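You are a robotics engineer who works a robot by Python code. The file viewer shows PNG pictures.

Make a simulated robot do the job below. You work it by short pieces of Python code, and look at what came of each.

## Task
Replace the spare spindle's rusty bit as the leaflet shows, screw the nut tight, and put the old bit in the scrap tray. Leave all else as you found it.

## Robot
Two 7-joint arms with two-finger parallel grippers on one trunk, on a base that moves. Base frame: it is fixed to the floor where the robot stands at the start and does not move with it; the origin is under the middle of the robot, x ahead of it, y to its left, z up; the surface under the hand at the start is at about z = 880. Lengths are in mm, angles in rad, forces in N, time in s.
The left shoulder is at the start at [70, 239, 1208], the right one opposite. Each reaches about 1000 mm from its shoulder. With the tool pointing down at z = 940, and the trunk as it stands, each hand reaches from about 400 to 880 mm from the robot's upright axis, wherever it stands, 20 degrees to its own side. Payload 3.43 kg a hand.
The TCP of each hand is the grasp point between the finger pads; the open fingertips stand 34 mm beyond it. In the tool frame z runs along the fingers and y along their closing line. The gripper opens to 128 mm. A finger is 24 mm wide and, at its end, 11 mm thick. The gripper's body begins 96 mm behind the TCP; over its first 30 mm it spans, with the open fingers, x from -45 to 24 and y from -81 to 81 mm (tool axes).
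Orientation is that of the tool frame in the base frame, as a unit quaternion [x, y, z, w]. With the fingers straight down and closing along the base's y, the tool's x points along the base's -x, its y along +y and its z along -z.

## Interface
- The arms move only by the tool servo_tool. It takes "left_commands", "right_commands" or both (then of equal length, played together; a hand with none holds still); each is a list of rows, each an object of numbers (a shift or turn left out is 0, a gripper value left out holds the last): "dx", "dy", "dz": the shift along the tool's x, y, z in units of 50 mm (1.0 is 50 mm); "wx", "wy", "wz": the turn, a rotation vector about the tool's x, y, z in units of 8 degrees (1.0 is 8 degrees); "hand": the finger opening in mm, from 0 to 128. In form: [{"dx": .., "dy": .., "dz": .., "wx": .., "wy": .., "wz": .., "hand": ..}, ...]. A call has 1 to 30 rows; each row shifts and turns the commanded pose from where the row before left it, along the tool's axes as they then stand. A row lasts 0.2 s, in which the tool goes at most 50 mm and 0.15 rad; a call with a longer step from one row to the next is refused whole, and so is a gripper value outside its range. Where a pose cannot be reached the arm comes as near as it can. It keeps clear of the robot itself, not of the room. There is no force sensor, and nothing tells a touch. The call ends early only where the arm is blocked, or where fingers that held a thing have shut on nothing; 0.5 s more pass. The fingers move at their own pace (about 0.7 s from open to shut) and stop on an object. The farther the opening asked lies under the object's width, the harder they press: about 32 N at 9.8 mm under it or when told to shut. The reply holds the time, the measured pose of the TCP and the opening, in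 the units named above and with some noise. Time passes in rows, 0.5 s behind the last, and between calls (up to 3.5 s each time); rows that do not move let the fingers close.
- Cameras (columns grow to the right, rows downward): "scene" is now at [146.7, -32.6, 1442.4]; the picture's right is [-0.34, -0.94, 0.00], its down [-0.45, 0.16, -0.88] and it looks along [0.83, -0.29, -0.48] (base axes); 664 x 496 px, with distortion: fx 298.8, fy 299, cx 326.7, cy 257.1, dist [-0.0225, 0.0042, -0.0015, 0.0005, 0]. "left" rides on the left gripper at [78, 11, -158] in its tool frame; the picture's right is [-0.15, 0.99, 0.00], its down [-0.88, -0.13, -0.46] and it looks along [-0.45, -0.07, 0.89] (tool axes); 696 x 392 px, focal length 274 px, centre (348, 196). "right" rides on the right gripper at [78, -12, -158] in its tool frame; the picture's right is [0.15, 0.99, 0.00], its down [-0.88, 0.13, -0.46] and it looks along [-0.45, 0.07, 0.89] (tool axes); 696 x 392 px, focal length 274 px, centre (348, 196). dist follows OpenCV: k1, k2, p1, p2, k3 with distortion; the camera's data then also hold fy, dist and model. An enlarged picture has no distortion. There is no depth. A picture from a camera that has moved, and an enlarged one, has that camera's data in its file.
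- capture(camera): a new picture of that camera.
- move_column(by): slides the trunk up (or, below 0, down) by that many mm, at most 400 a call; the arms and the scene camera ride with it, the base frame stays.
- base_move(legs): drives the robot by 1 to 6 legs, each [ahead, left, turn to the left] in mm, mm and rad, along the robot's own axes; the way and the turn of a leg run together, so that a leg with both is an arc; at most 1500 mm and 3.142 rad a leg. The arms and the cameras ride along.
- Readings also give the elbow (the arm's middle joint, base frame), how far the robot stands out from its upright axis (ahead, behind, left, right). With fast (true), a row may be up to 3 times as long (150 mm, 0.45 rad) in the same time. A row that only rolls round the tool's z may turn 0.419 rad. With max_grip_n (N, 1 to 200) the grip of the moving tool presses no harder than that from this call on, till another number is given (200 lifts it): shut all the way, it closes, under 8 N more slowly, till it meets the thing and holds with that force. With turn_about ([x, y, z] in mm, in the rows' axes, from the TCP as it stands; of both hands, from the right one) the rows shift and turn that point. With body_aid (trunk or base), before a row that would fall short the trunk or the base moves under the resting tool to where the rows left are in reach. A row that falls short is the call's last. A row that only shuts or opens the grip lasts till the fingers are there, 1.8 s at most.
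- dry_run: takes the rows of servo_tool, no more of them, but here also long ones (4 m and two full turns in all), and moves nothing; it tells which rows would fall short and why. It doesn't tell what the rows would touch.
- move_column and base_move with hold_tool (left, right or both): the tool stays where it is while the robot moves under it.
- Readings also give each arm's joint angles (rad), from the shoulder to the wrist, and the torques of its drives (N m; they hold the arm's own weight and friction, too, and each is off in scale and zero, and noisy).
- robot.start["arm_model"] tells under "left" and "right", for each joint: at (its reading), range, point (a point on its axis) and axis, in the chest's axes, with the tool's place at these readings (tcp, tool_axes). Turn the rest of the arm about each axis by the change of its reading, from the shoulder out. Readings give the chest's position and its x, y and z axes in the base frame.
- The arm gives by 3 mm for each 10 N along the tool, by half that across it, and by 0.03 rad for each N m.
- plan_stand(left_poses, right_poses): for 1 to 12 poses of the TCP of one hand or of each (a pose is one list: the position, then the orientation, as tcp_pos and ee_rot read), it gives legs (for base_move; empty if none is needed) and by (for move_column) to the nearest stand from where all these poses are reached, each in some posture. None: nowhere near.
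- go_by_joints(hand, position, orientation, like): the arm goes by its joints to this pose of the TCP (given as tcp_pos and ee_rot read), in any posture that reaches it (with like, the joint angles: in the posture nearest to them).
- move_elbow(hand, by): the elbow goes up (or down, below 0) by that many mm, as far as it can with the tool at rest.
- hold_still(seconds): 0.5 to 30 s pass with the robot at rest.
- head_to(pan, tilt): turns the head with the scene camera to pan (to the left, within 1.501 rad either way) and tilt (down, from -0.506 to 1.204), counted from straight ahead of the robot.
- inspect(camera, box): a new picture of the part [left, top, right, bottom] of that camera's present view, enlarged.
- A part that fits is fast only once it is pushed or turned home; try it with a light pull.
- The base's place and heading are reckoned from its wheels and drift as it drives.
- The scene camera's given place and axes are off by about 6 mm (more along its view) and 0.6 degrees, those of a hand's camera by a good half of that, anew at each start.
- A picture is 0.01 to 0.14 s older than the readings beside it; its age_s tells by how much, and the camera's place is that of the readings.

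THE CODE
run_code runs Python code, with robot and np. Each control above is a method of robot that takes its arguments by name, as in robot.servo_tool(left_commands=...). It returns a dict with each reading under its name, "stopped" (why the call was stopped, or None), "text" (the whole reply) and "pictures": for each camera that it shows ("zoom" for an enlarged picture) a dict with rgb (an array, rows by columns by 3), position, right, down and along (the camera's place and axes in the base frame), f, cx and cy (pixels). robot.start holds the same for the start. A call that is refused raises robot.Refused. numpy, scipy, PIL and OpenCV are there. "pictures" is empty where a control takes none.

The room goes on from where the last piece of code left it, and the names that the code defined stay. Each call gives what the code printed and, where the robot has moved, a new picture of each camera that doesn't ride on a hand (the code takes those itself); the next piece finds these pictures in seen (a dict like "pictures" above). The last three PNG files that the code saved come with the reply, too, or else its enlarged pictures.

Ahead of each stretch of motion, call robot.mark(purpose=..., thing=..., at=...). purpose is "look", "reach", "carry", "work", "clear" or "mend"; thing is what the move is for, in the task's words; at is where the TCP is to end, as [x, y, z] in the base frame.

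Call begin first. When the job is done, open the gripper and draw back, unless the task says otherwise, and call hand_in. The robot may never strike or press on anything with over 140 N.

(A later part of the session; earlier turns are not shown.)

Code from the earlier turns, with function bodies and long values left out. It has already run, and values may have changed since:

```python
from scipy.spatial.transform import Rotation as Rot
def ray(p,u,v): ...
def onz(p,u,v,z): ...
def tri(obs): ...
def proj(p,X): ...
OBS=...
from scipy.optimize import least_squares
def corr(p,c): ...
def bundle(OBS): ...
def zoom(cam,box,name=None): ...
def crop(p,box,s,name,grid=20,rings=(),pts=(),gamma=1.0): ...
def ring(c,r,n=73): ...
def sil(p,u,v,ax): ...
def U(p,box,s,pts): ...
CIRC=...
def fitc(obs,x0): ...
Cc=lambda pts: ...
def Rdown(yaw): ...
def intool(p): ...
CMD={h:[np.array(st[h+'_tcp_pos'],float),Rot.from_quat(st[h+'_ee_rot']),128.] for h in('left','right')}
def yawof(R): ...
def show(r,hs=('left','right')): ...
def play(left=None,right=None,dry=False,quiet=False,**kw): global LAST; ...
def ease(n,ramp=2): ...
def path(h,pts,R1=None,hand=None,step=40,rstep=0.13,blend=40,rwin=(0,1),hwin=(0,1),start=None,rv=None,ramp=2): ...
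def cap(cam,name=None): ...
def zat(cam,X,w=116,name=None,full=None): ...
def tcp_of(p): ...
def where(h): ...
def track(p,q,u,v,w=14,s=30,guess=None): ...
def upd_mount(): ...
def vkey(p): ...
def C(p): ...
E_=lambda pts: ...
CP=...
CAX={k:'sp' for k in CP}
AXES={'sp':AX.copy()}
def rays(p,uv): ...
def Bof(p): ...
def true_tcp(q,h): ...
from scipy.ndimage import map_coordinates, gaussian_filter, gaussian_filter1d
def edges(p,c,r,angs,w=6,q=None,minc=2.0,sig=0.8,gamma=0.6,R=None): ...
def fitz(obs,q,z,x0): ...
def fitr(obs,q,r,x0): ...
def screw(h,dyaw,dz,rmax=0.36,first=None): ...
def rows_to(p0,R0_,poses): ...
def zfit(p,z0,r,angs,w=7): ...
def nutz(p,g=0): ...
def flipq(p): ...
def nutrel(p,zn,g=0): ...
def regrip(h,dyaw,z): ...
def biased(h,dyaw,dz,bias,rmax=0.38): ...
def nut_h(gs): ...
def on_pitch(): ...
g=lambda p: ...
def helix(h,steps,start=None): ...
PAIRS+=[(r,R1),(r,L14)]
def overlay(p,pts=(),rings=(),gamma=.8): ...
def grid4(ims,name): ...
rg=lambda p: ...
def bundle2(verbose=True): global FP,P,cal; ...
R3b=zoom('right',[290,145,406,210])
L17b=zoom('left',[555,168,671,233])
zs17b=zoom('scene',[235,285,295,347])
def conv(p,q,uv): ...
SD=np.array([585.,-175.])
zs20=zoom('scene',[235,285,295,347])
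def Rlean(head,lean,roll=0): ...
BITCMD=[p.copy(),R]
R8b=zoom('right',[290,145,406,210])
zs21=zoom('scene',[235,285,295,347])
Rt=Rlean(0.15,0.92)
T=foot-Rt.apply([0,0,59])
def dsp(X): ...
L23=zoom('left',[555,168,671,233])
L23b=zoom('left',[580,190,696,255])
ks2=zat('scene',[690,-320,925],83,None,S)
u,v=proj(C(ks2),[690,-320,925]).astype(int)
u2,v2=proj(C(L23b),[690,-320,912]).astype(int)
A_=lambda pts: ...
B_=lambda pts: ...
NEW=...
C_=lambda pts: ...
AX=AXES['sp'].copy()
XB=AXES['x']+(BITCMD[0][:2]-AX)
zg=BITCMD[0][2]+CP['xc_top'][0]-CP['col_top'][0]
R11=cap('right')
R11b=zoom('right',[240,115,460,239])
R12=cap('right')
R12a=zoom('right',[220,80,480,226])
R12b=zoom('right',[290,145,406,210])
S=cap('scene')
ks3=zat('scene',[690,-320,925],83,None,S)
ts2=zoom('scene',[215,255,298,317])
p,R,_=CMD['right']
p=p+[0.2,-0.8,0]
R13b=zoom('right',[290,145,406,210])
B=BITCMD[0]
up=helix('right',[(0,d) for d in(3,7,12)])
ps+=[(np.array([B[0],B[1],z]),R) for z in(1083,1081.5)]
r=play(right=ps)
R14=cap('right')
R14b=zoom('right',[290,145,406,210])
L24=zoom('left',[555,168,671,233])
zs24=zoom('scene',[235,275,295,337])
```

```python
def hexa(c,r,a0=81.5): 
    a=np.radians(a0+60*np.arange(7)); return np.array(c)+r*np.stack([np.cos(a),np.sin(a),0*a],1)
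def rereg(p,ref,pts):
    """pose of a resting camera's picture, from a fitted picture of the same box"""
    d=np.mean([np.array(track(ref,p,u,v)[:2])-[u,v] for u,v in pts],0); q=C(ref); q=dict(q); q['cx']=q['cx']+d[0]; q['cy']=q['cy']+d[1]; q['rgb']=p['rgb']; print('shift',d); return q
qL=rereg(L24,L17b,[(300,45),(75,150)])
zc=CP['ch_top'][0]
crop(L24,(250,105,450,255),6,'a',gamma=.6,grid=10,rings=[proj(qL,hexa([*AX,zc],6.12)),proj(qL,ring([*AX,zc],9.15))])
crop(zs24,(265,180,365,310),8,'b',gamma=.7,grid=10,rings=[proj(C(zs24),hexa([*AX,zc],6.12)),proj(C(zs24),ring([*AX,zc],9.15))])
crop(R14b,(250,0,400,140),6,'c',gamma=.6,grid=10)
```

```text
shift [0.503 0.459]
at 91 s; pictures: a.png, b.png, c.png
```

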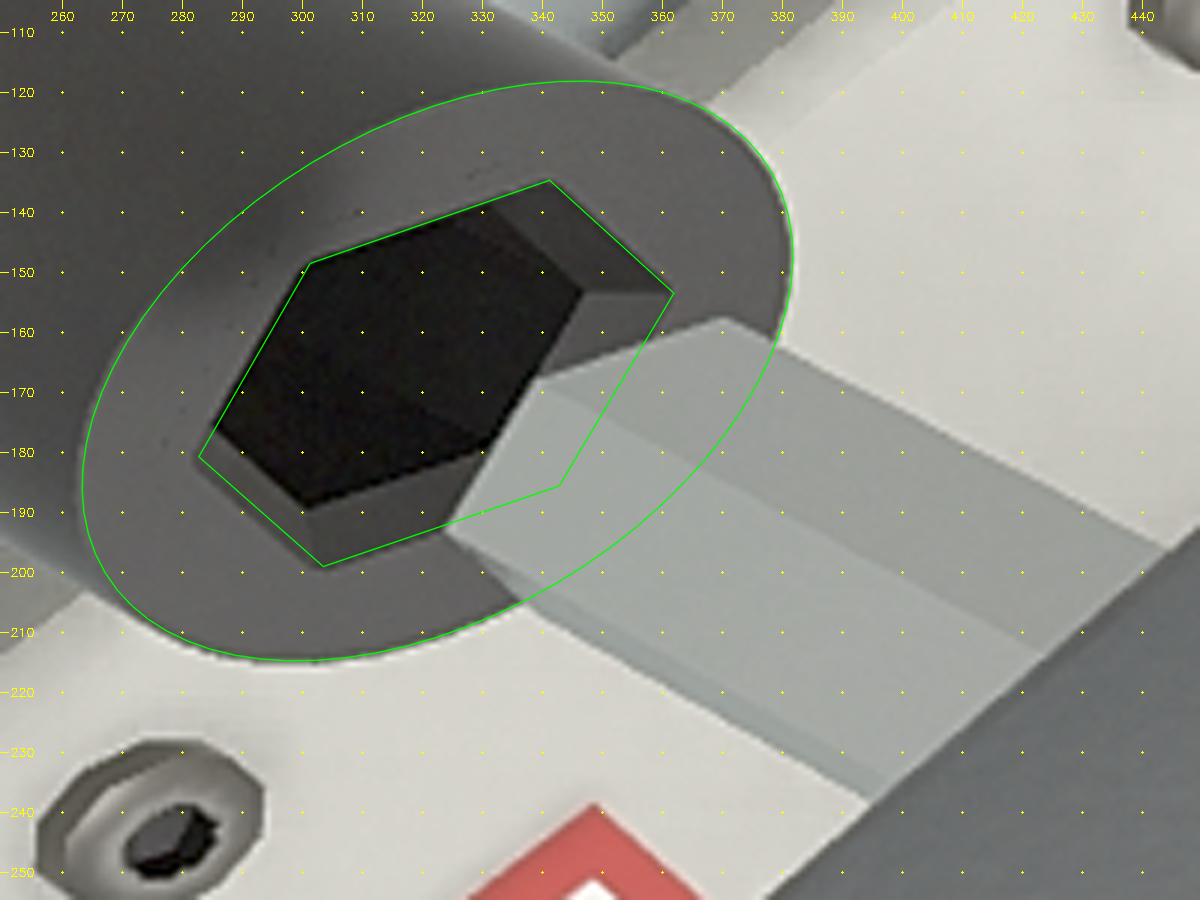

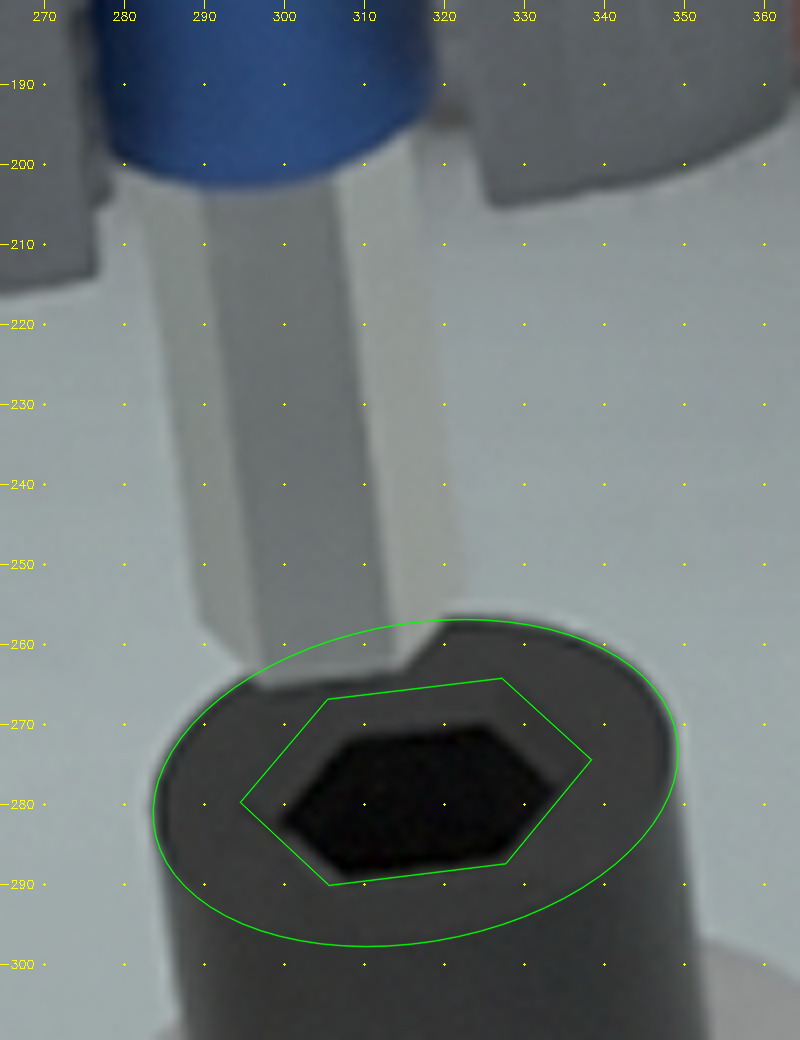

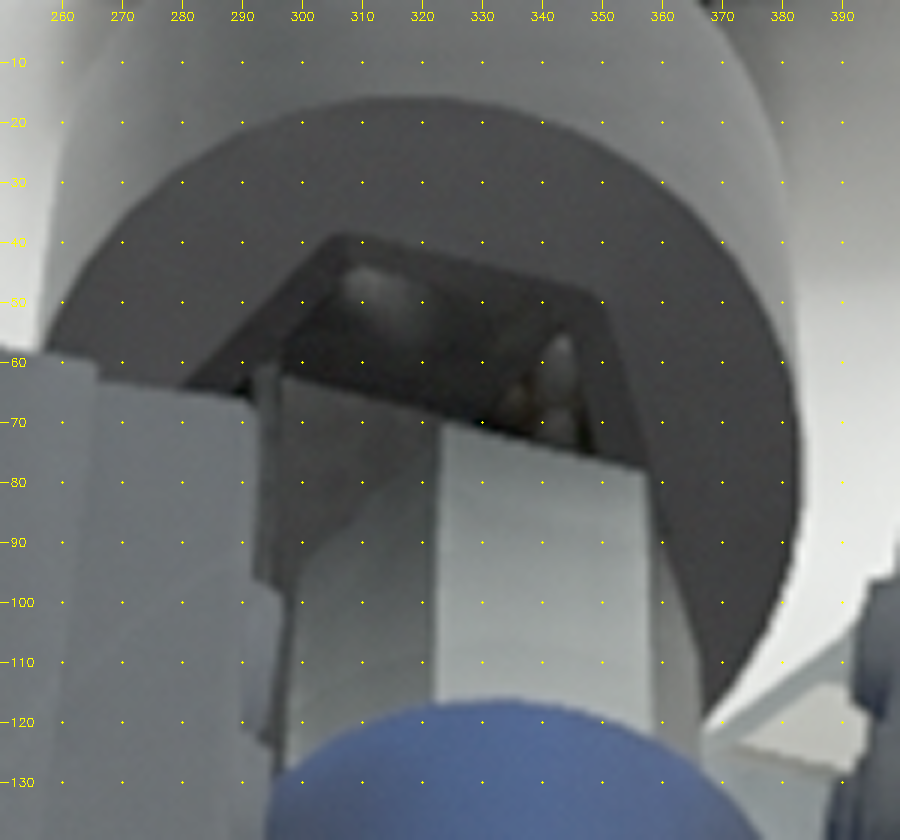

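```python
qS=C(zs24)
V=[(qL,a,o[1:]) for a,o in zip((0,60,120,180),U(L24,(250,105),6,[(724,316),(536,381),(444,530),(540,615)]))]+[(qS,a,o[1:]) for a,o in zip((60,120,180,240),U(zs24,(265,180),8,[(200,620),(262,690),(400,670),(468,590)]))]
E=[(qL,a,o[1:]) for a,o in zip((0,60,180),U(L24,(250,105),6,[(1168,550),(1043,653),(868,803)]))]+[(qS,a,o[1:]) for a,o in zip((120,180),U(zs24,(265,180),8,[(205,195),(335,180)]))]
def f(x):
    R=Rot.from_rotvec([x[5],x[6],0]); vx=lambda a,h=0:x[:3]+R.apply([x[4]*np.cos(np.radians(x[3]+a)),x[4]*np.sin(np.radians(x[3]+a)),h]); r=[]
    for q,a,uv in V: r+=list(proj(q,vx(a))-uv)
    for q,a,uv in E:
        p0,p1=proj(q,vx(a)),proj(q,vx(a,20)); d=(p1-p0)/np.linalg.norm(p1-p0); e=uv-p0; r.append(d[0]*e[1]-d[1]*e[0])
    return r
s=least_squares(f,[*AX,1023,21.5,4.6,0,0]); print(s.x,np.round(s.fun,1)); print('offset',s.x[:2]-AX,'height',s.x[2]-zc)
FOOT=s.x.copy()
```

```text
[ 690.635  -66.232 1025.275   21.215    4.662    0.006   -0.005] [ 0.2  0.1  0.2 -0.1  0.4  0.1  0.2  0.2 -0.5  0.8  0.2 -0.  -0.1  0.6
 -0.3  0.8  0.1 -0.3  0.2  0.5 -0.4]
offset [0.277 2.109] height 7.888846183199689
at 91 s; pictures: none, as the robot has not moved
```

```python
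p,R,_=CMD['right']
r=play(right=[(p+[-.15,-1.3,-2],R),(p+[-.25,-2.1,-4.5],R),(p+[-.25,-2.1,-6],R)])
L25=zoom('left',[555,168,671,233]); zs25=zoom('scene',[235,275,295,337]); R15b=zoom('right',[290,145,406,210]); PAIRS.append((r,R15b))
qL2=rereg(L25,L17b,[(300,45),(75,150)])
def moved(Ln,zn,qn,guess):
    """shift of the right hand since the L24 / zs24 pictures"""
    Xl=np.array([AX[0]-10,-50,1051.]); o,d=ray(qL,364,272); Xl=o+d*(-50-o[1])/d[1]
    o,d=ray(qS,294,195); Xs=o+d*(684-o[0])/d[0]
    a=track(L24,Ln,364,272,w=10,s=12,guess=proj(qn,Xl+guess)); b=track(zs24,zn,294,195,w=16,s=12,guess=proj(C(zn),Xs+guess))
    s=least_squares(lambda x:np.r_[proj(qn,Xl+x)-a[:2],proj(C(zn),Xs+x)-b[:2]],guess); print('match',a[2],b[2],s.fun); return s.x
d=moved(L25,zs25,qL2,np.array([-.25,-2.1,-6])); F=FOOT[:3]+d; print('offset',F[:2]-AX,'height',F[2]-zc)
crop(L25,(250,105,450,255),5,'a',gamma=.6,grid=10,rings=[proj(qL2,hexa([*AX,F[2]],4.66))[:3]])
crop(zs25,(265,180,365,310),7,'b',gamma=.7,grid=10,rings=[proj(C(zs25),hexa([*AX,F[2]],4.66))[:4]])
```

```text
t 92.3 stopped None chest [6.6, 0.7, 1206.7]
right pos [690.5, -69.3, 1076.4] err [-0.9 -0.1  0.9] roterr [0.    0.002 0.002] yaw -0.048 gap 11.0
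   q [1.812, 0.304, -1.684, 1.319, -1.342, 1.587, -2.087] tau [24.52, 0.79, 10.9, -2.47, -0.15, 0.04, -0.05] elbow [475.8, -336.7, 1302.2]
shift [-0.34  0.24]
match 0.7776367 0.9884533 [-0.159 -0.039  0.149 -0.363]
offset [ 0.556 -0.408] height 2.0877945702359284
at 92 s; pictures: scene, a.png, b.png
```

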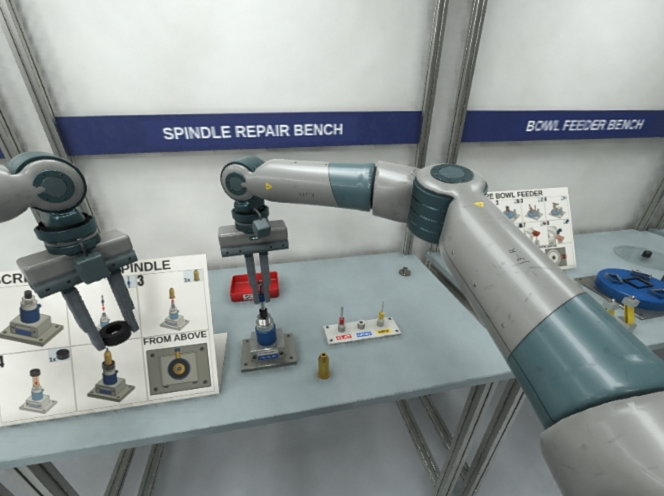

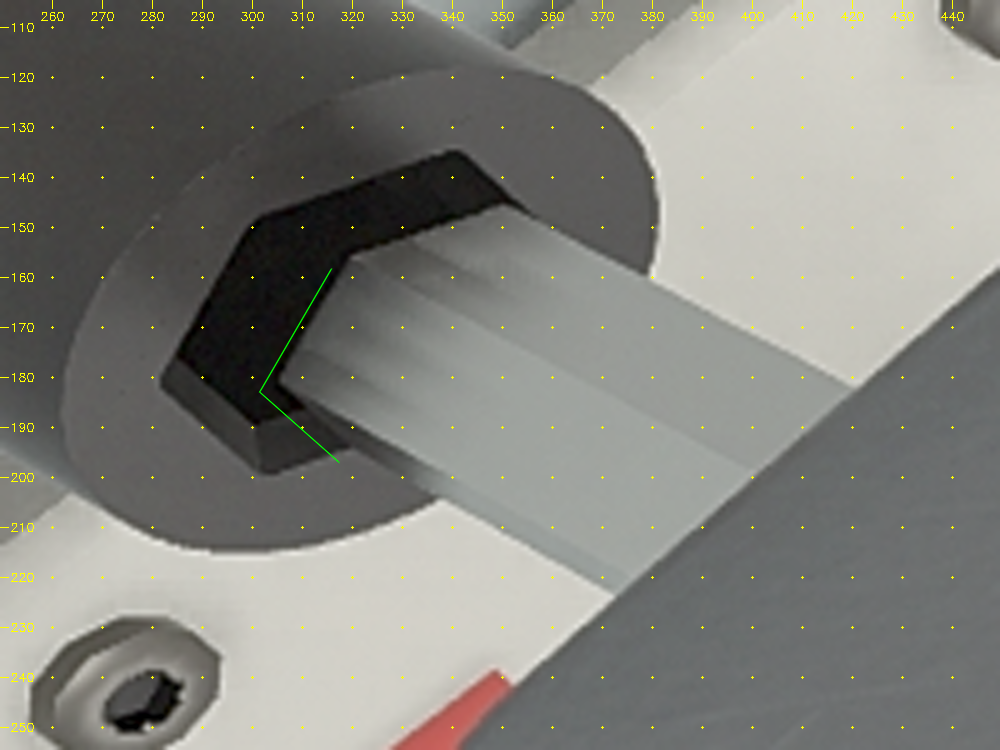

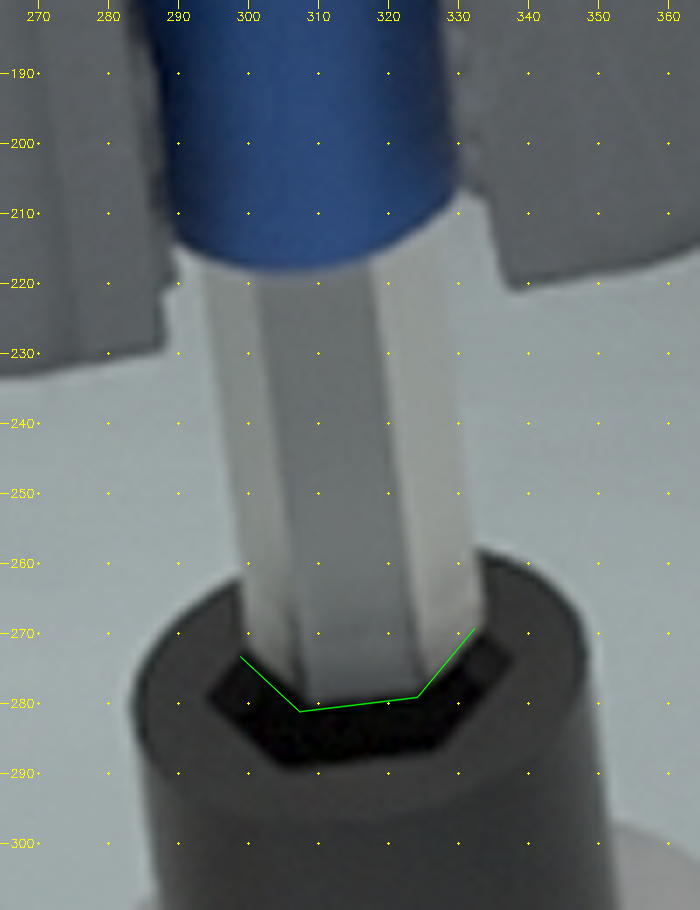

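```python
def colz(p,g): return zfit(p,g,6.45,np.arange(-35,36,5),w=8)
z0=colz(zs25,1043); print('collar now',z0,'old seated',colz(zs21,1024),colz(zs20,1024))
robot.mark(purpose='work',thing='new cross bit',at=[*map(float,AX),1055])
p,R,_=CMD['right']; p=p+[-.45,.3,0]
r=play(right=[(p+[0,0,-d],R) for d in(1,2.8,5,7.5,10)])
zs26=zoom('scene',[235,285,295,347]); z1=colz(zs26,z0-10); print('collar',z1)
if abs(z1-(z0-10))<2 and r['right_tcp_pos'][2]-CMD['right'][0][2]<3.5:
    D=z1-1023.9+4.5; p=CMD['right'][0]
    r=play(right=[(p+[0,0,-D*t],R) for t in ease(6,1.5)])
zs27=zoom('scene',[235,285,295,347]); print('collar',colz(zs27,1025)); where('right'); R16b=zoom('right',[290,145,406,210])
grid4([overlay(p) for p in(R8b,R16b,zs21,zs27)],'a')
```

```text
collar now 1042.9 old seated 1024.12 1023.94
t 93.9 stopped None chest [6.6, 0.8, 1206.7]
right pos [689.9, -68.2, 1066.2] err [-1.1  0.7  0.7] roterr [0.002 0.002 0.002] yaw -0.048 gap 11.0
   q [1.798, 0.307, -1.688, 1.33, -1.351, 1.573, -2.082] tau [23.92, 0.6, 11.35, -3.02, -0.17, 0.03, -0.04] elbow [478.5, -342.5, 1295.6]
collar 1032.24
t 95.2 stopped None chest [4.0, 0.6, 1206.1]
right pos [690.2, -68.6, 1058.8] err [-0.8  0.3  6.1] roterr [ 0.002 -0.002  0.   ] yaw -0.05 gap 11.0
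   q [1.785, 0.309, -1.691, 1.335, -1.363, 1.56, -2.079] tau [20.0, 1.66, 8.28, -1.7, -0.04, 0.01, -0.1] elbow [479.1, -338.4, 1294.7]
collar 1023.66
right now [ 692.1  -68.3 1058.6] err [1.1 0.6 6. ] [0.001, -0.0033, 0.0015]
at 95 s; pictures: scene, a.png
```

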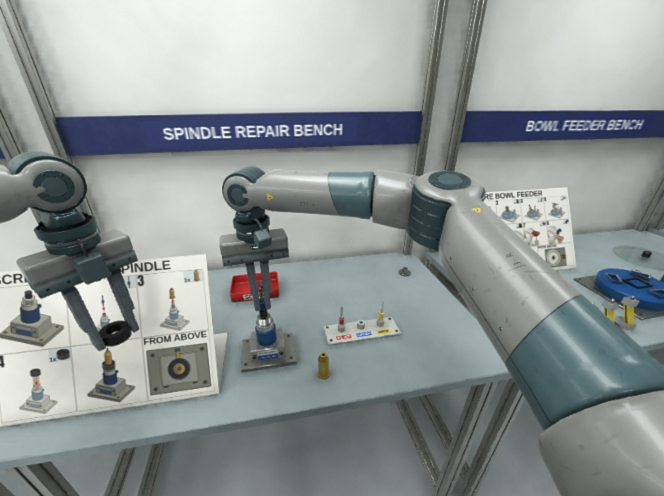

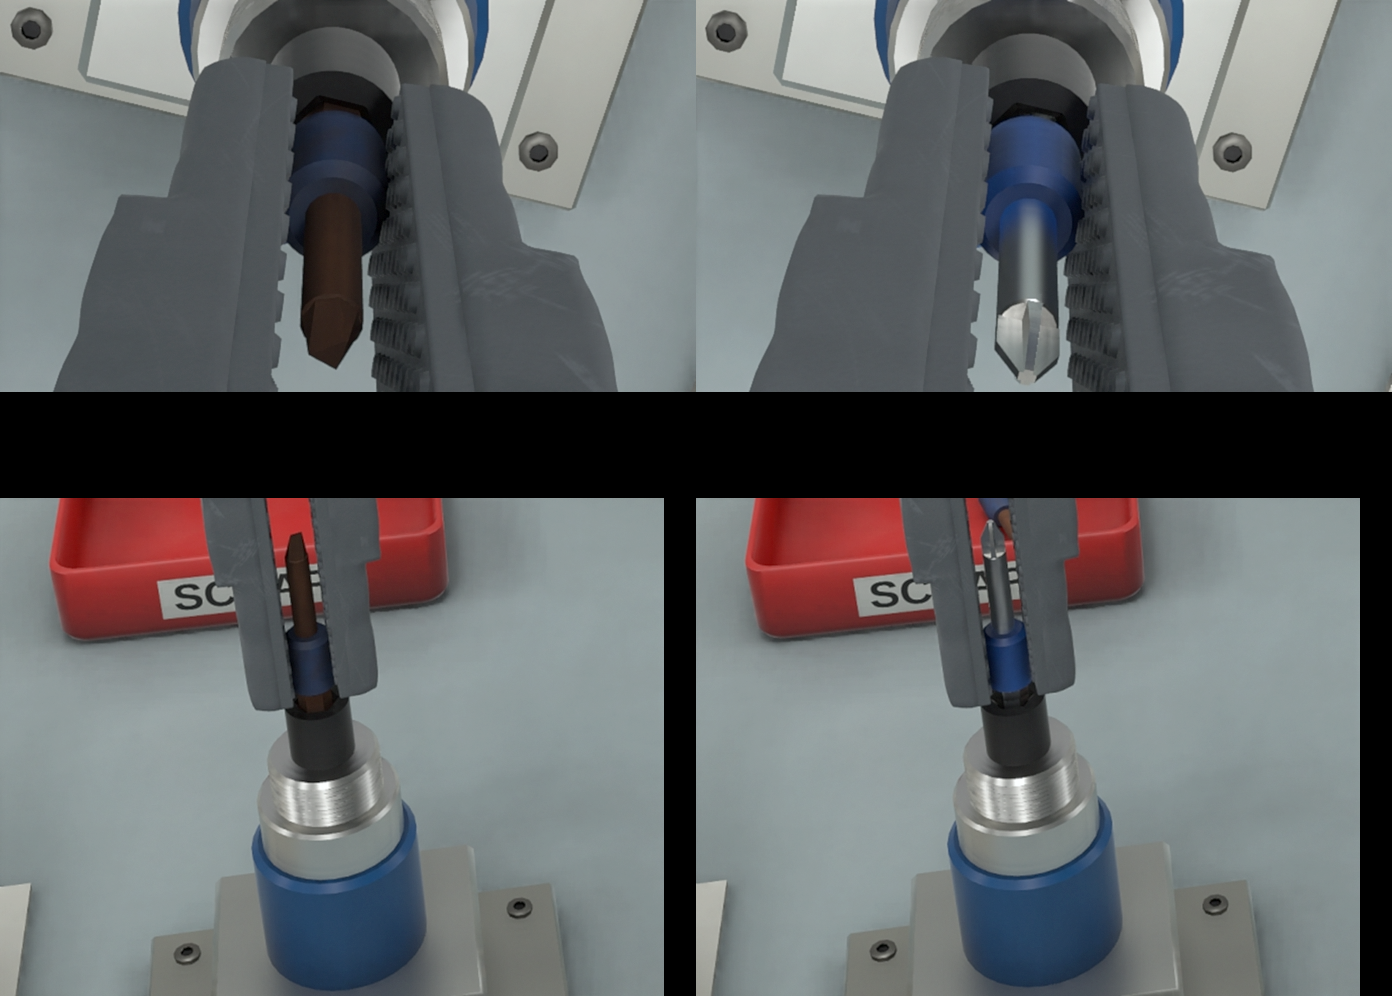

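```python
r=play(right=helix('right',[(0,2.5),(0,2.5),(0,1.6)])); where('right')
zs28=zoom('scene',[235,285,295,347],'a'); print('collar',colz(zs28,1025),CMD['right'][0])
```

```text
t 96.2 stopped None chest [4.6, 0.6, 1205.8]
right pos [690.1, -68.5, 1061.3] err [-0.9  0.4  2. ] roterr [0.004 0.002 0.002] yaw -0.048 gap 11.0
   q [1.787, 0.309, -1.688, 1.332, -1.356, 1.567, -2.084] tau [24.81, 2.74, 10.89, -3.23, -0.95, 0.23, -0.02] elbow [479.1, -338.4, 1294.7]
right now [ 690.8  -68.6 1062.1] err [-0.2  0.3  2.9] [0.0035, 0.0022, 0.0027]
collar 1026.54 [ 691.    -68.9  1059.26]
at 96 s; pictures: scene, a.png
```

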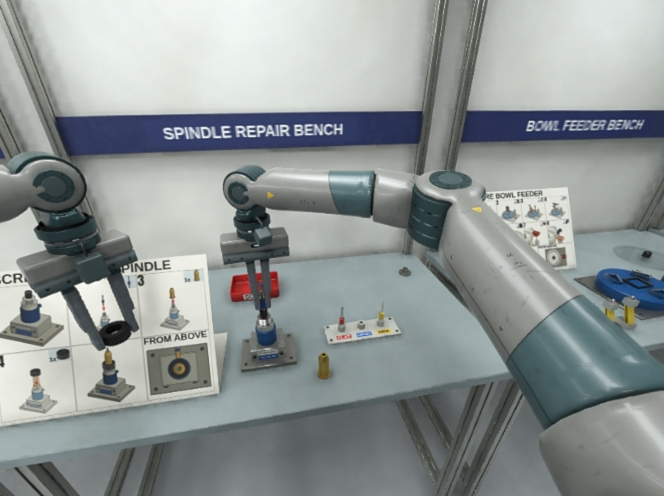

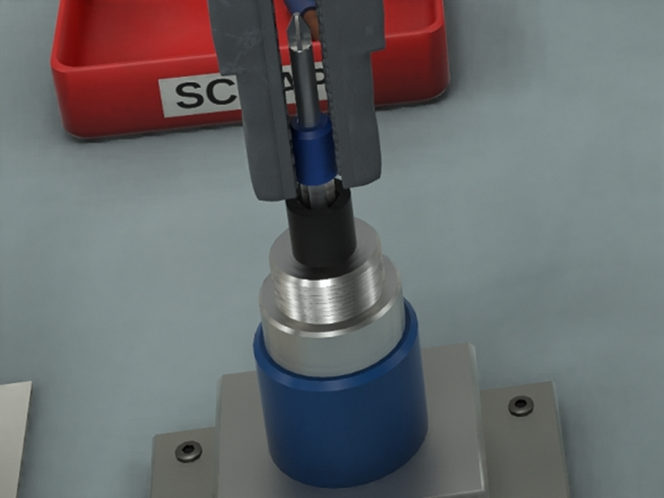

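```python
robot.mark(purpose='work',thing='new cross bit',at=[*map(float,AX),1080])
r=play(right=helix('right',[(0,d) for d in(2.5,4.5,5.5,4.5,2.5)]))
L29=zoom('left',[555,168,671,233]); zs29=zoom('scene',[235,275,295,337]); R17b=zoom('right',[290,145,406,210])
qL3=rereg(L29,L17b,[(300,45),(75,150)])
d=moved(L29,zs29,qL3,np.array([-.25,-2.1,-2.7])); F=FOOT[:3]+d; print('offset',F[:2]-AX,'height',F[2]-zc,'collar',colz(zs29,1046),CMD['right'][0])
print('in hand',track(R14b,R17b,333,120,w=20,s=10),track(R14b,R17b,331,372,w=14,s=10))
crop(L29,(250,105,450,255),4,'a',gamma=.6,grid=10,rings=[proj(qL3,hexa([*AX,F[2]],4.66))[:3]])
crop(zs29,(265,180,365,310),6,'b',gamma=.7,grid=10,rings=[proj(C(zs29),hexa([*AX,F[2]],4.66))[:4]])
```

```text
t 97.6 stopped None chest [4.8, 0.2, 1205.9]
right pos [691.6, -68.9, 1080.3] err [0.6 0.  1.5] roterr [ 0.002 -0.     0.   ] yaw -0.05 gap 11.0
   q [1.812, 0.304, -1.676, 1.316, -1.344, 1.595, -2.089] tau [24.62, 1.39, 11.44, -2.36, 0.04, 0.14, -0.07] elbow [478.7, -335.1, 1304.0]
shift [-0.661 -0.297]
match 0.8797007 0.99443126 [ 0.111  0.027 -0.105  0.259]
offset [ 0.399 -0.585] height 6.0164131348217325 collar 1046.99 [ 691.    -68.9  1078.76]
in hand (np.float64(332.5933785736561), np.float64(120.37017294764519), np.float32(0.9132343)) (np.float64(330.96344565972686), np.float64(372.07196889072657), np.float32(0.99934995))
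at 98 s; pictures: scene, a.png, b.png
```

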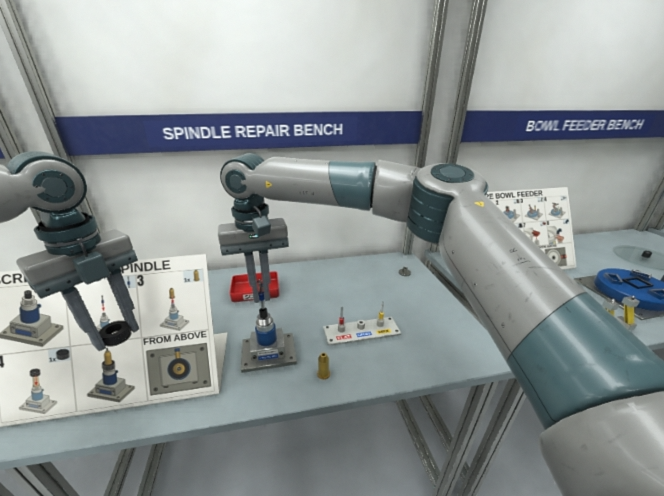

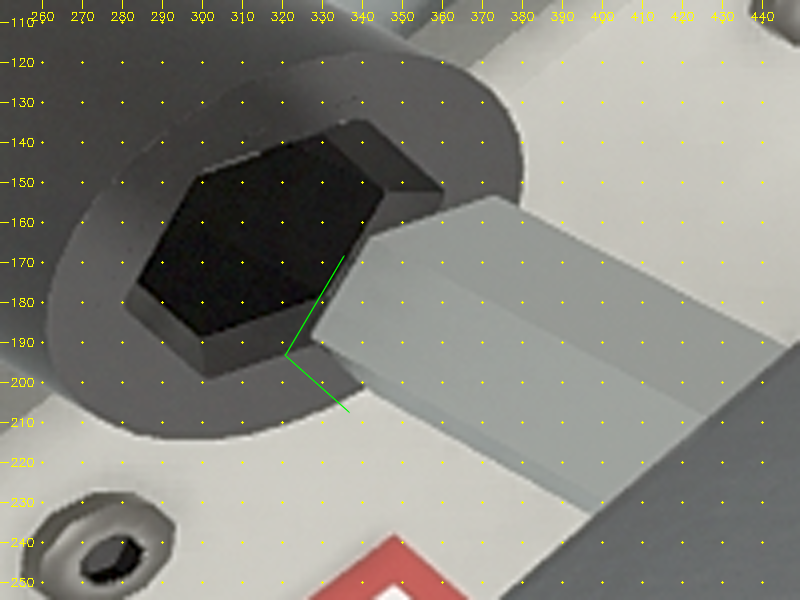

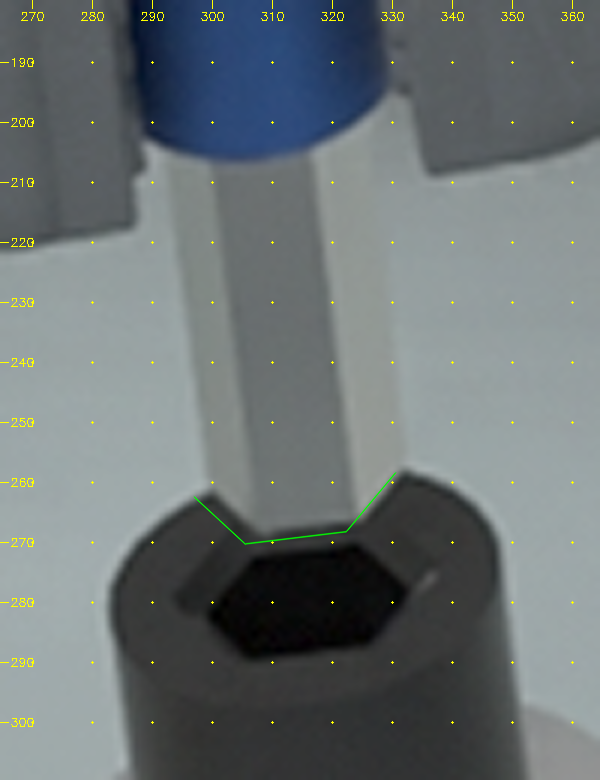

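```python
robot.mark(purpose='work',thing='new cross bit',at=[*map(float,AX),1056])
p,R,_=CMD['right']; a=p[:2]+[-.35,.45]
r=play(right=[([*a,z],R) for z in(1077,1074.5,1072,1069.5,1067)])
zs30=zoom('scene',[235,285,295,347]); z1=colz(zs30,1034.5); print('collar',z1)
assert z1<1036.5 and r['right_tcp_pos'][2]<1071
r=play(right=[([*a,z],R) for z in(1064.5,1061,1057.5,1054,1051,1049,1047.7)])
zs31=zoom('scene',[235,285,295,347]); print('collar',colz(zs31,1024.5)); where('right'); R18b=zoom('right',[290,145,406,210])
print('in hand',track(R14b,R18b,333,120,w=20,s=10),track(R14b,R18b,331,372,w=14,s=10))
grid4([overlay(p) for p in(R18b,zs31)],'a')
```

```text
t 99.0 stopped None chest [4.8, 0.2, 1205.9]
right pos [689.3, -69.1, 1071.2] err [-1.3 -0.6  4.2] roterr [ 0.002 -0.     0.   ] yaw -0.05 gap 11.0
   q [1.798, 0.305, -1.681, 1.326, -1.353, 1.581, -2.084] tau [23.97, 1.57, 11.08, -2.27, -0.29, -0.07, -0.05] elbow [478.9, -338.8, 1295.6]
collar 1035.22
Traceback (most recent call last):
  File "code58", line 6, in <module>
    assert z1<1036.5 and r['right_tcp_pos'][2]<1071
           ^^^^^^^^^^^^^^^^^^^^^^^^^^^^^^^^^^^^^^^^
AssertionError
at 99 s; pictures: scene, 245_zoom.png
```

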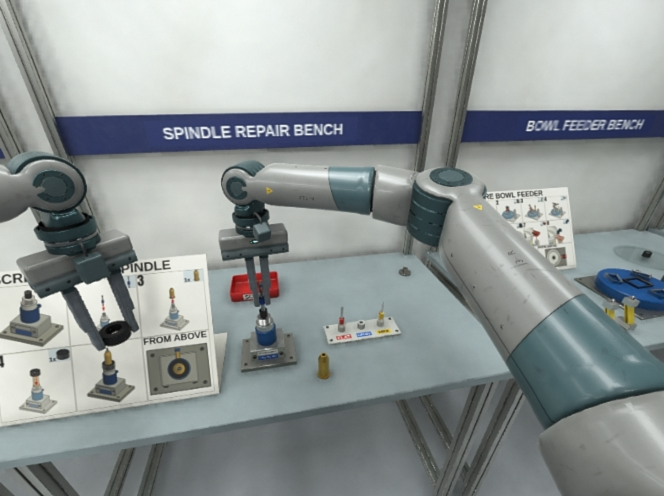

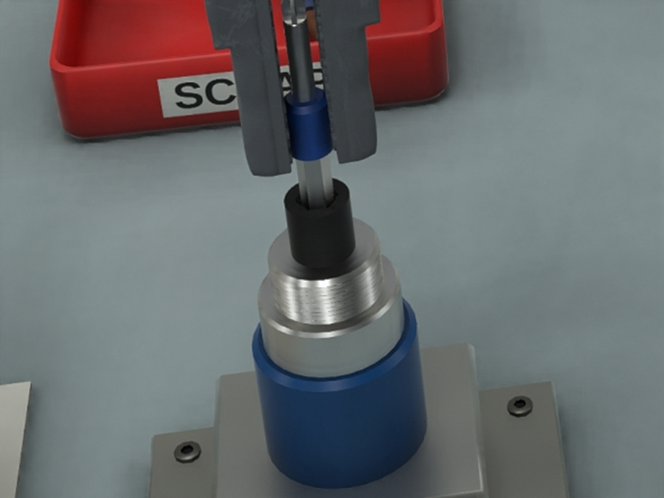

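```python
r=play(right=[([*a,z],R) for z in(1064.5,1061,1057.5,1054,1051,1048.7,1047.2)])
zs31=zoom('scene',[235,285,295,347]); print('collar',colz(zs31,1024.5)); where('right'); R18b=zoom('right',[290,145,406,210])
print('in hand',track(R14b,R18b,333,120,w=20,s=10),track(R14b,R18b,331,372,w=14,s=10))
grid4([overlay(p) for p in(R18b,zs31)],'a')
```

```text
t 100.5 stopped None chest [3.5, 1.1, 1207.0]
right pos [689.9, -68.7, 1059.3] err [-0.7 -0.2 12.1] roterr [ 0.004 -0.002  0.002] yaw -0.048 gap 11.1
   q [1.78, 0.307, -1.684, 1.33, -1.368, 1.566, -2.08] tau [15.64, 0.08, 5.43, -1.12, -0.41, -0.25, -0.1] elbow [478.6, -338.0, 1288.2]
collar 1014.19
right now [ 689.9  -67.5 1059.1] err [-0.7  0.9 11.9] [0.0019, -0.0017, 0.0019]
in hand (np.float64(325.06251169741154), np.float64(109.59494209289551), np.float32(-0.20462461)) (np.float64(331.3367178440094), np.float64(372.3244530260563), np.float32(0.98937166))
at 101 s; pictures: scene, a.png
```

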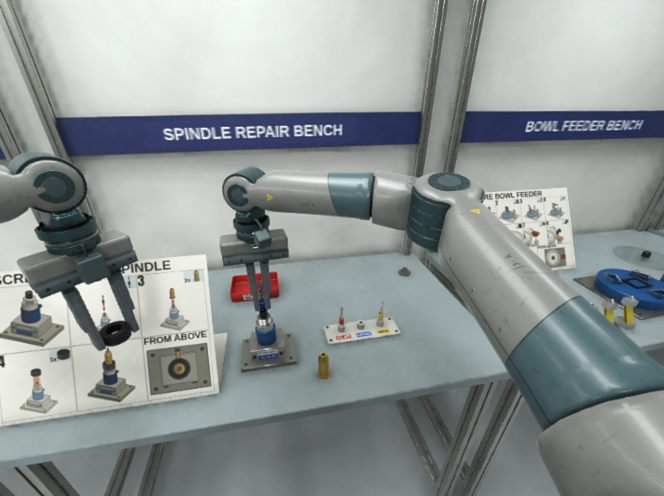

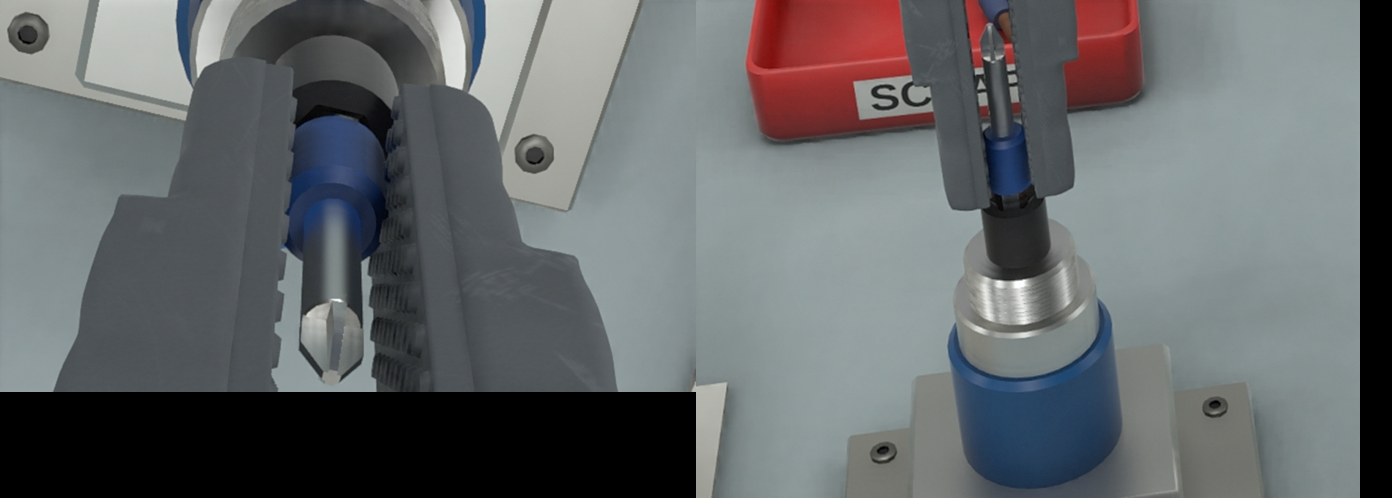

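```python
def colz(p,g=None):
    q=C(p); im=p['rgb'].astype(float); bl=gaussian_filter(im[...,2]-im[...,0],0.8); out=[]
    zz=np.arange(1019,1033,0.02)
    for a_ in np.radians(np.arange(-30,31,10)+176):
        uv=proj(q,np.c_[np.full_like(zz,AX[0]+6.45*np.cos(a_)),np.full_like(zz,AX[1]+6.45*np.sin(a_)),zz]); v=map_coordinates(bl,[uv[:,1],uv[:,0]],order=1)
        hi=np.median(v[(zz>1028)&(zz<1031)]); lo=np.median(v[zz<1021.5]); out.append(zz[np.argmax(v>(hi+lo)/2)])
    return round(float(np.median(out)),2)
print([colz(p) for p in(zs20,zs21,zs27,zs28,zs31)])
def tipdz(p):
    X=np.array([*AX,1072.]); u,v=proj(C(zs31),X); t=track(zs31,p,u,v,w=9,s=14); u2,v2=proj(C(p),X); k=proj(C(p),X+[0,0,1])[1]-v2; return round((t[1]-v2)/k,2),round(float(t[2]),2)
print(tipdz(zs27),tipdz(zs28))
r=play(right=[([*a,z],R) for z in(1049.5,1052,1054,1055.3,1056.0)])
zs32=zoom('scene',[235,285,295,347],'a'); print('collar',colz(zs32),tipdz(zs32)); where('right')
```

```text
[1024.06, 1024.06, 1023.76, 1026.44, 1023.6]
(np.float64(0.15), 0.98) (np.float64(2.85), 0.88)
t 101.6 stopped None chest [5.9, 0.9, 1207.0]
right pos [690.2, -68.6, 1059.4] err [-0.4 -0.1  3.4] roterr [0.002 0.004 0.   ] yaw -0.05 gap 11.1
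   q [1.782, 0.307, -1.682, 1.333, -1.367, 1.569, -2.079] tau [22.01, 1.53, 9.97, -1.79, -0.02, 0.07, 0.0] elbow [479.9, -336.3, 1292.6]
collar 1023.84 (np.float64(0.33), 0.98)
right now [ 689.6  -67.5 1059.4] err [-1.1  0.9  3.4] [0.0022, 0.0007, 0.0026]
at 102 s; pictures: scene, a.png
```

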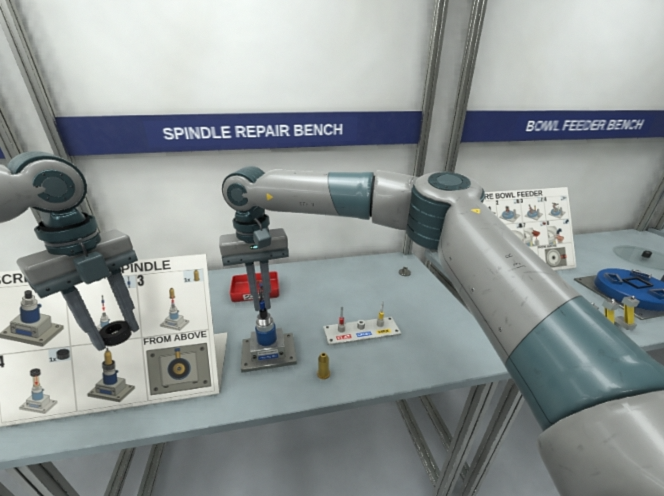

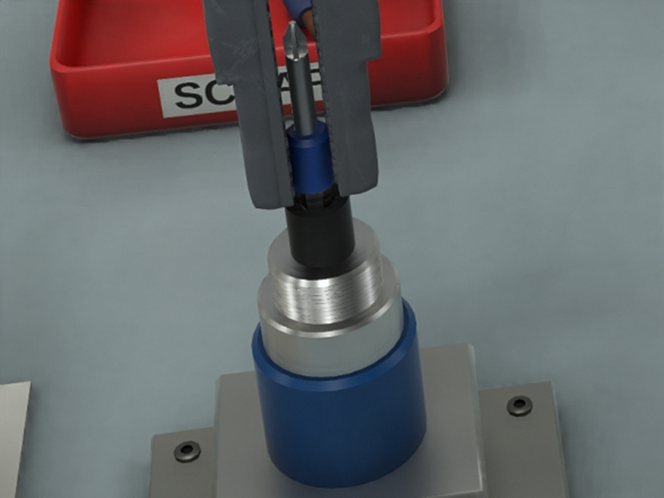

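```python
r=play(right=[([*a,z],R) for z in(1057.0,1057.8)])
zs33=zoom('scene',[235,285,295,347],'a'); print('collar',colz(zs33),tipdz(zs33)); where('right')
```

```text
t 102.2 stopped None chest [6.4, 0.9, 1207.0]
right pos [690.1, -68.8, 1059.4] err [-0.5 -0.3  1.6] roterr [0.002 0.004 0.   ] yaw -0.05 gap 11.0
   q [1.782, 0.309, -1.682, 1.335, -1.367, 1.569, -2.077] tau [24.72, 0.71, 11.03, -2.69, 0.09, 0.1, -0.12] elbow [479.9, -336.3, 1292.6]
collar 1023.74 (np.float64(0.39), 0.98)
right now [ 689.5  -67.7 1059.5] err [-1.1  0.7  1.7] [0.0021, 0.0014, 0.0026]
at 102 s; pictures: scene, a.png
```

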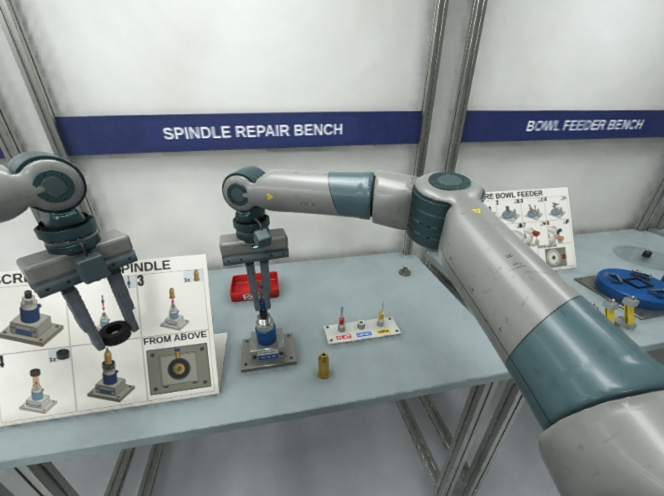

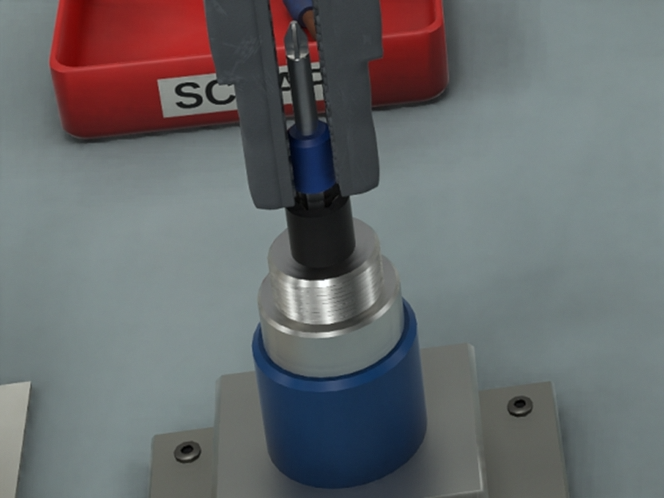

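```python
r=play(right=[([*a,z],R) for z in(1058.7,)])
zs34=zoom('scene',[235,285,295,347],'a'); print('collar',colz(zs34),tipdz(zs34)); where('right')
```

```text
t 102.8 stopped None chest [6.4, 0.9, 1207.1]
right pos [690.6, -67.9, 1060.3] err [-0.   0.5  1.6] roterr [0.002 0.004 0.   ] yaw -0.05 gap 11.0
   q [1.784, 0.309, -1.682, 1.335, -1.365, 1.571, -2.077] tau [24.52, 0.87, 11.25, -2.25, 0.11, 0.1, 0.0] elbow [478.7, -339.0, 1291.8]
collar 1025.44 (np.float64(1.83), 0.97)
right now [ 689.7  -67.9 1060.9] err [-1.   0.5  2.2] [-0.0009, -0.0001, 0.0038]
at 103 s; pictures: scene, a.png
```

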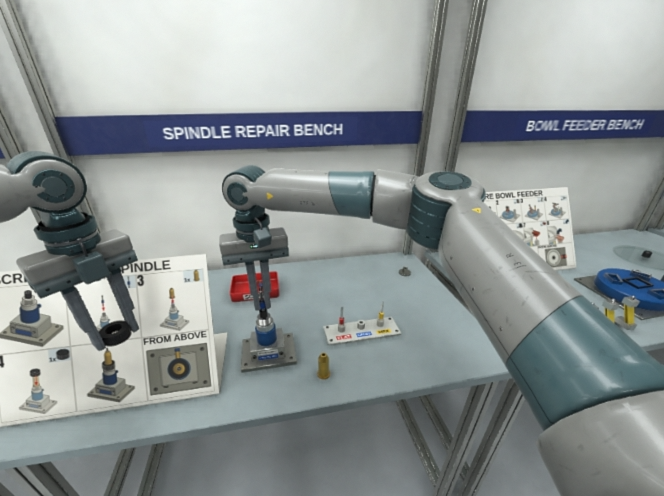

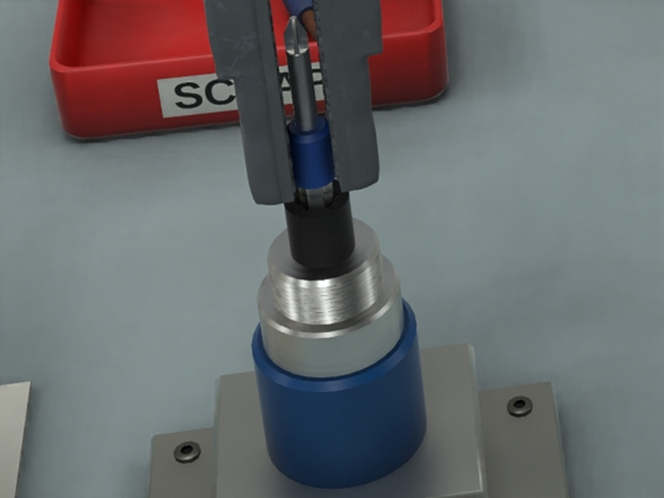

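```python
robot.mark(purpose='work',thing='new cross bit',at=[*map(float,AX),1080])
r=play(right=helix('right',[(0,d) for d in(2.5,4.5,5.5,4.5,2.5)]))
L35=zoom('left',[555,168,671,233]); zs35=zoom('scene',[235,275,295,337])
qL4=rereg(L35,L17b,[(300,45),(75,150)])
d=moved(L35,zs35,qL4,np.array([-.25,-2.1,-3.7])); F=FOOT[:3]+d; print('offset',F[:2]-AX,'height',F[2]-zc,CMD['right'][0])
assert np.linalg.norm(F[:2]-AX)<1.5 and 2<F[2]-zc<8
robot.mark(purpose='work',thing='new cross bit',at=[*map(float,AX),1056])
p,R,_=CMD['right']; a=p[:2]-0.8*(F[:2]-AX); ZN=p[2]-(F[2]-zc)-17.1; print('neutral',ZN)
r=play(right=[([*a,ZN+d],R) for d in(p[2]-ZN-1.5,17,14.5,11.5,8,4.5,1,-2,-4.5,-6.5,-6.5,-4.5,-2.5,-1.5)])
zs36=zoom('scene',[235,285,295,347]); print('collar',colz(zs36),tipdz(zs36)); R19b=zoom('right',[290,145,406,210]); print(track(R14b,R19b,331,372,w=14,s=10))
grid4([overlay(p) for p in(R19b,zs36)],'a')
```

```text
t 104.1 stopped None chest [6.4, 0.9, 1207.1]
right pos [689.0, -67.7, 1080.5] err [-1.6  0.8  2.3] roterr [0.002 0.004 0.   ] yaw -0.05 gap 11.0
   q [1.808, 0.304, -1.667, 1.319, -1.347, 1.599, -2.084] tau [24.58, 0.54, 11.06, -2.48, 0.08, 0.11, -0.07] elbow [474.8, -335.3, 1301.7]
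shift [-0.107  0.064]
match 0.7132911 0.9954452 [-0.569 -0.14   0.537 -1.321]
offset [-0.96   0.369] height 6.351964674454962 [ 690.65  -68.45 1078.2 ]
neutral 1054.748035325545
t 106.9 stopped None chest [4.5, 1.4, 1207.6]
right pos [690.3, -68.1, 1058.8] err [-1.1  0.6  5.6] roterr [0.002 0.002 0.   ] yaw -0.05 gap 11.0
   q [1.784, 0.307, -1.693, 1.332, -1.363, 1.562, -2.08] tau [19.28, -0.14, 7.61, -2.35, 0.06, -0.07, -0.08] elbow [482.3, -339.7, 1290.4]
collar 1023.9 (np.float64(0.32), 0.97)
(np.float64(331.90431432425976), np.float64(373.00448783300817), np.float32(0.99522865))
at 107 s; pictures: scene, a.png
```

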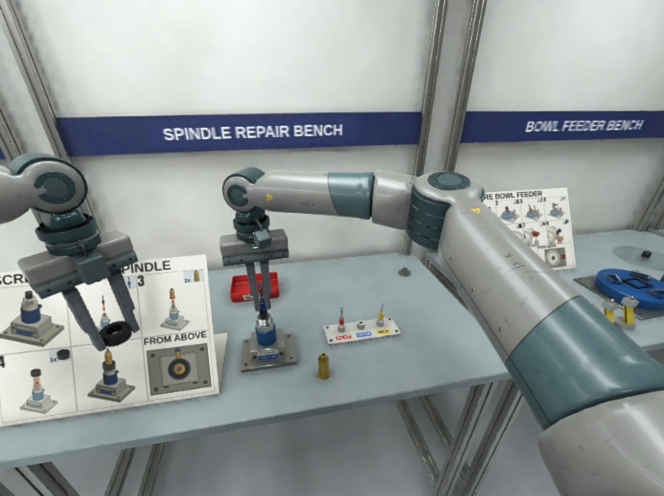

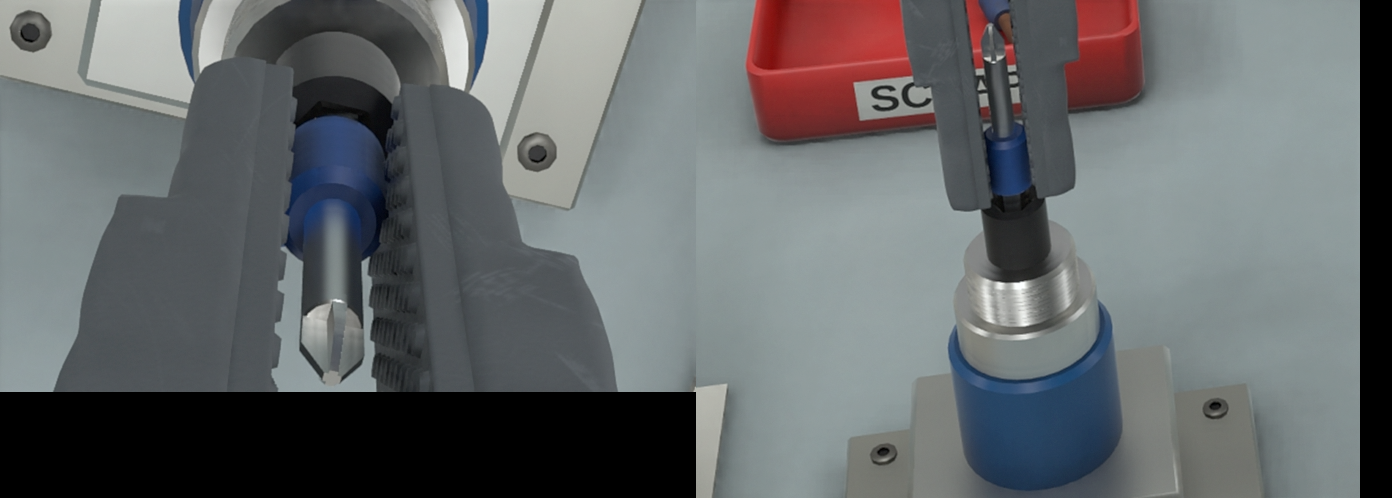

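```python
p,R,_=CMD['right']
robot.mark(purpose='clear',thing='new cross bit',at=[630,float(p[1]),1060])
r=play(right=[(p+[0,0,1.5],R),(p+[0,0,1.5],R,42)])
R20b=zoom('right',[290,145,406,210]); zs37=zoom('scene',[235,285,295,347]); print('collar',colz(zs37))
robot.mark(purpose='reach',thing='sleeve',at=[585,-175,937])
ps=path('right',[[625,p[1],1060],[*SD,1030],[*SD,936.5]],step=32,blend=[30,40])
r=play(right=ps); rR21=r
R21b=zoom('right',[290,145,406,210]); PAIRS.append((r,R21b)); where('right')
L38=zoom('left',[555,168,671,233]); zs38=zoom('scene',[235,285,295,347]); print('collar',colz(zs38),colz(zs17b))
def sleeve_in_hand(p,zt,c0=(0,0),w=14):
    q=flipq(p); out=[]
    for z,r_,an in((zt,6.83,170),(zt-12,12.15,55)):
        c=np.array([*c0,r_])
        for ww in(w,4):
            e=edges(p,[*c[:2],z],r_,np.arange(-an,an+1,5),w=ww,q=q); 
            if r_<8: c,m=fitz(e,q,z,c)
            else:
                uv=np.array([o[1:] for o in e]); d=rays(q,uv); X=(q['position']+d*((z-q['position'][2])/d[:,2])[:,None])[:,:2]
                s=least_squares(lambda x:np.linalg.norm(X-x,axis=1)-r_,c[:2],loss='soft_l1',f_scale=.05); c=np.r_[s.x,r_]; m=np.median(abs(s.fun))
        out.append(np.r_[c,m]); c0=c[:2]
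    return np.array(out)
print(sleeve_in_hand(R3b,4.3)); print(sleeve_in_hand(R21b,4.0))
grid4([overlay(p) for p in(R20b,R21b,L38,zs38)],'a')
```

```text
t 107.8 stopped None chest [5.6, 1.3, 1207.3]
right pos [690.2, -68.2, 1056.3] err [-1.2  0.5  1.6] roterr [0.    0.004 0.   ] yaw -0.05 gap 42.3
   q [1.784, 0.307, -1.693, 1.337, -1.363, 1.56, -2.077] tau [23.85, 1.58, 11.24, -2.76, 0.0, -0.06, -0.03] elbow [480.2, -340.0, 1292.6]
collar 1024.16
t 110.5 stopped None chest [4.7, 0.0, 1207.6]
right pos [585.9, -174.7, 938.3] err [0.9 0.3 1.8] roterr [0.002 0.004 0.   ] yaw -0.05 gap 42.3
   q [1.67, 0.648, -1.796, 1.861, -1.545, 1.388, -1.89] tau [20.38, 1.43, 11.69, -0.49, -0.12, 0.0, -0.09] elbow [430.2, -476.3, 1238.3]
right now [ 586.5 -175.7  938.1] err [ 1.5 -0.7  1.6] [0.0, 0.0012, 0.0012]
collar 1024.24 1024.06
[[-0.815 -0.124  6.825  0.014]
 [-0.839 -0.165 12.15   0.022]]
[[-0.209 -0.287  6.938  0.189]
 [-0.446 -1.472 12.15   0.015]]
at 111 s; pictures: scene, a.png
```

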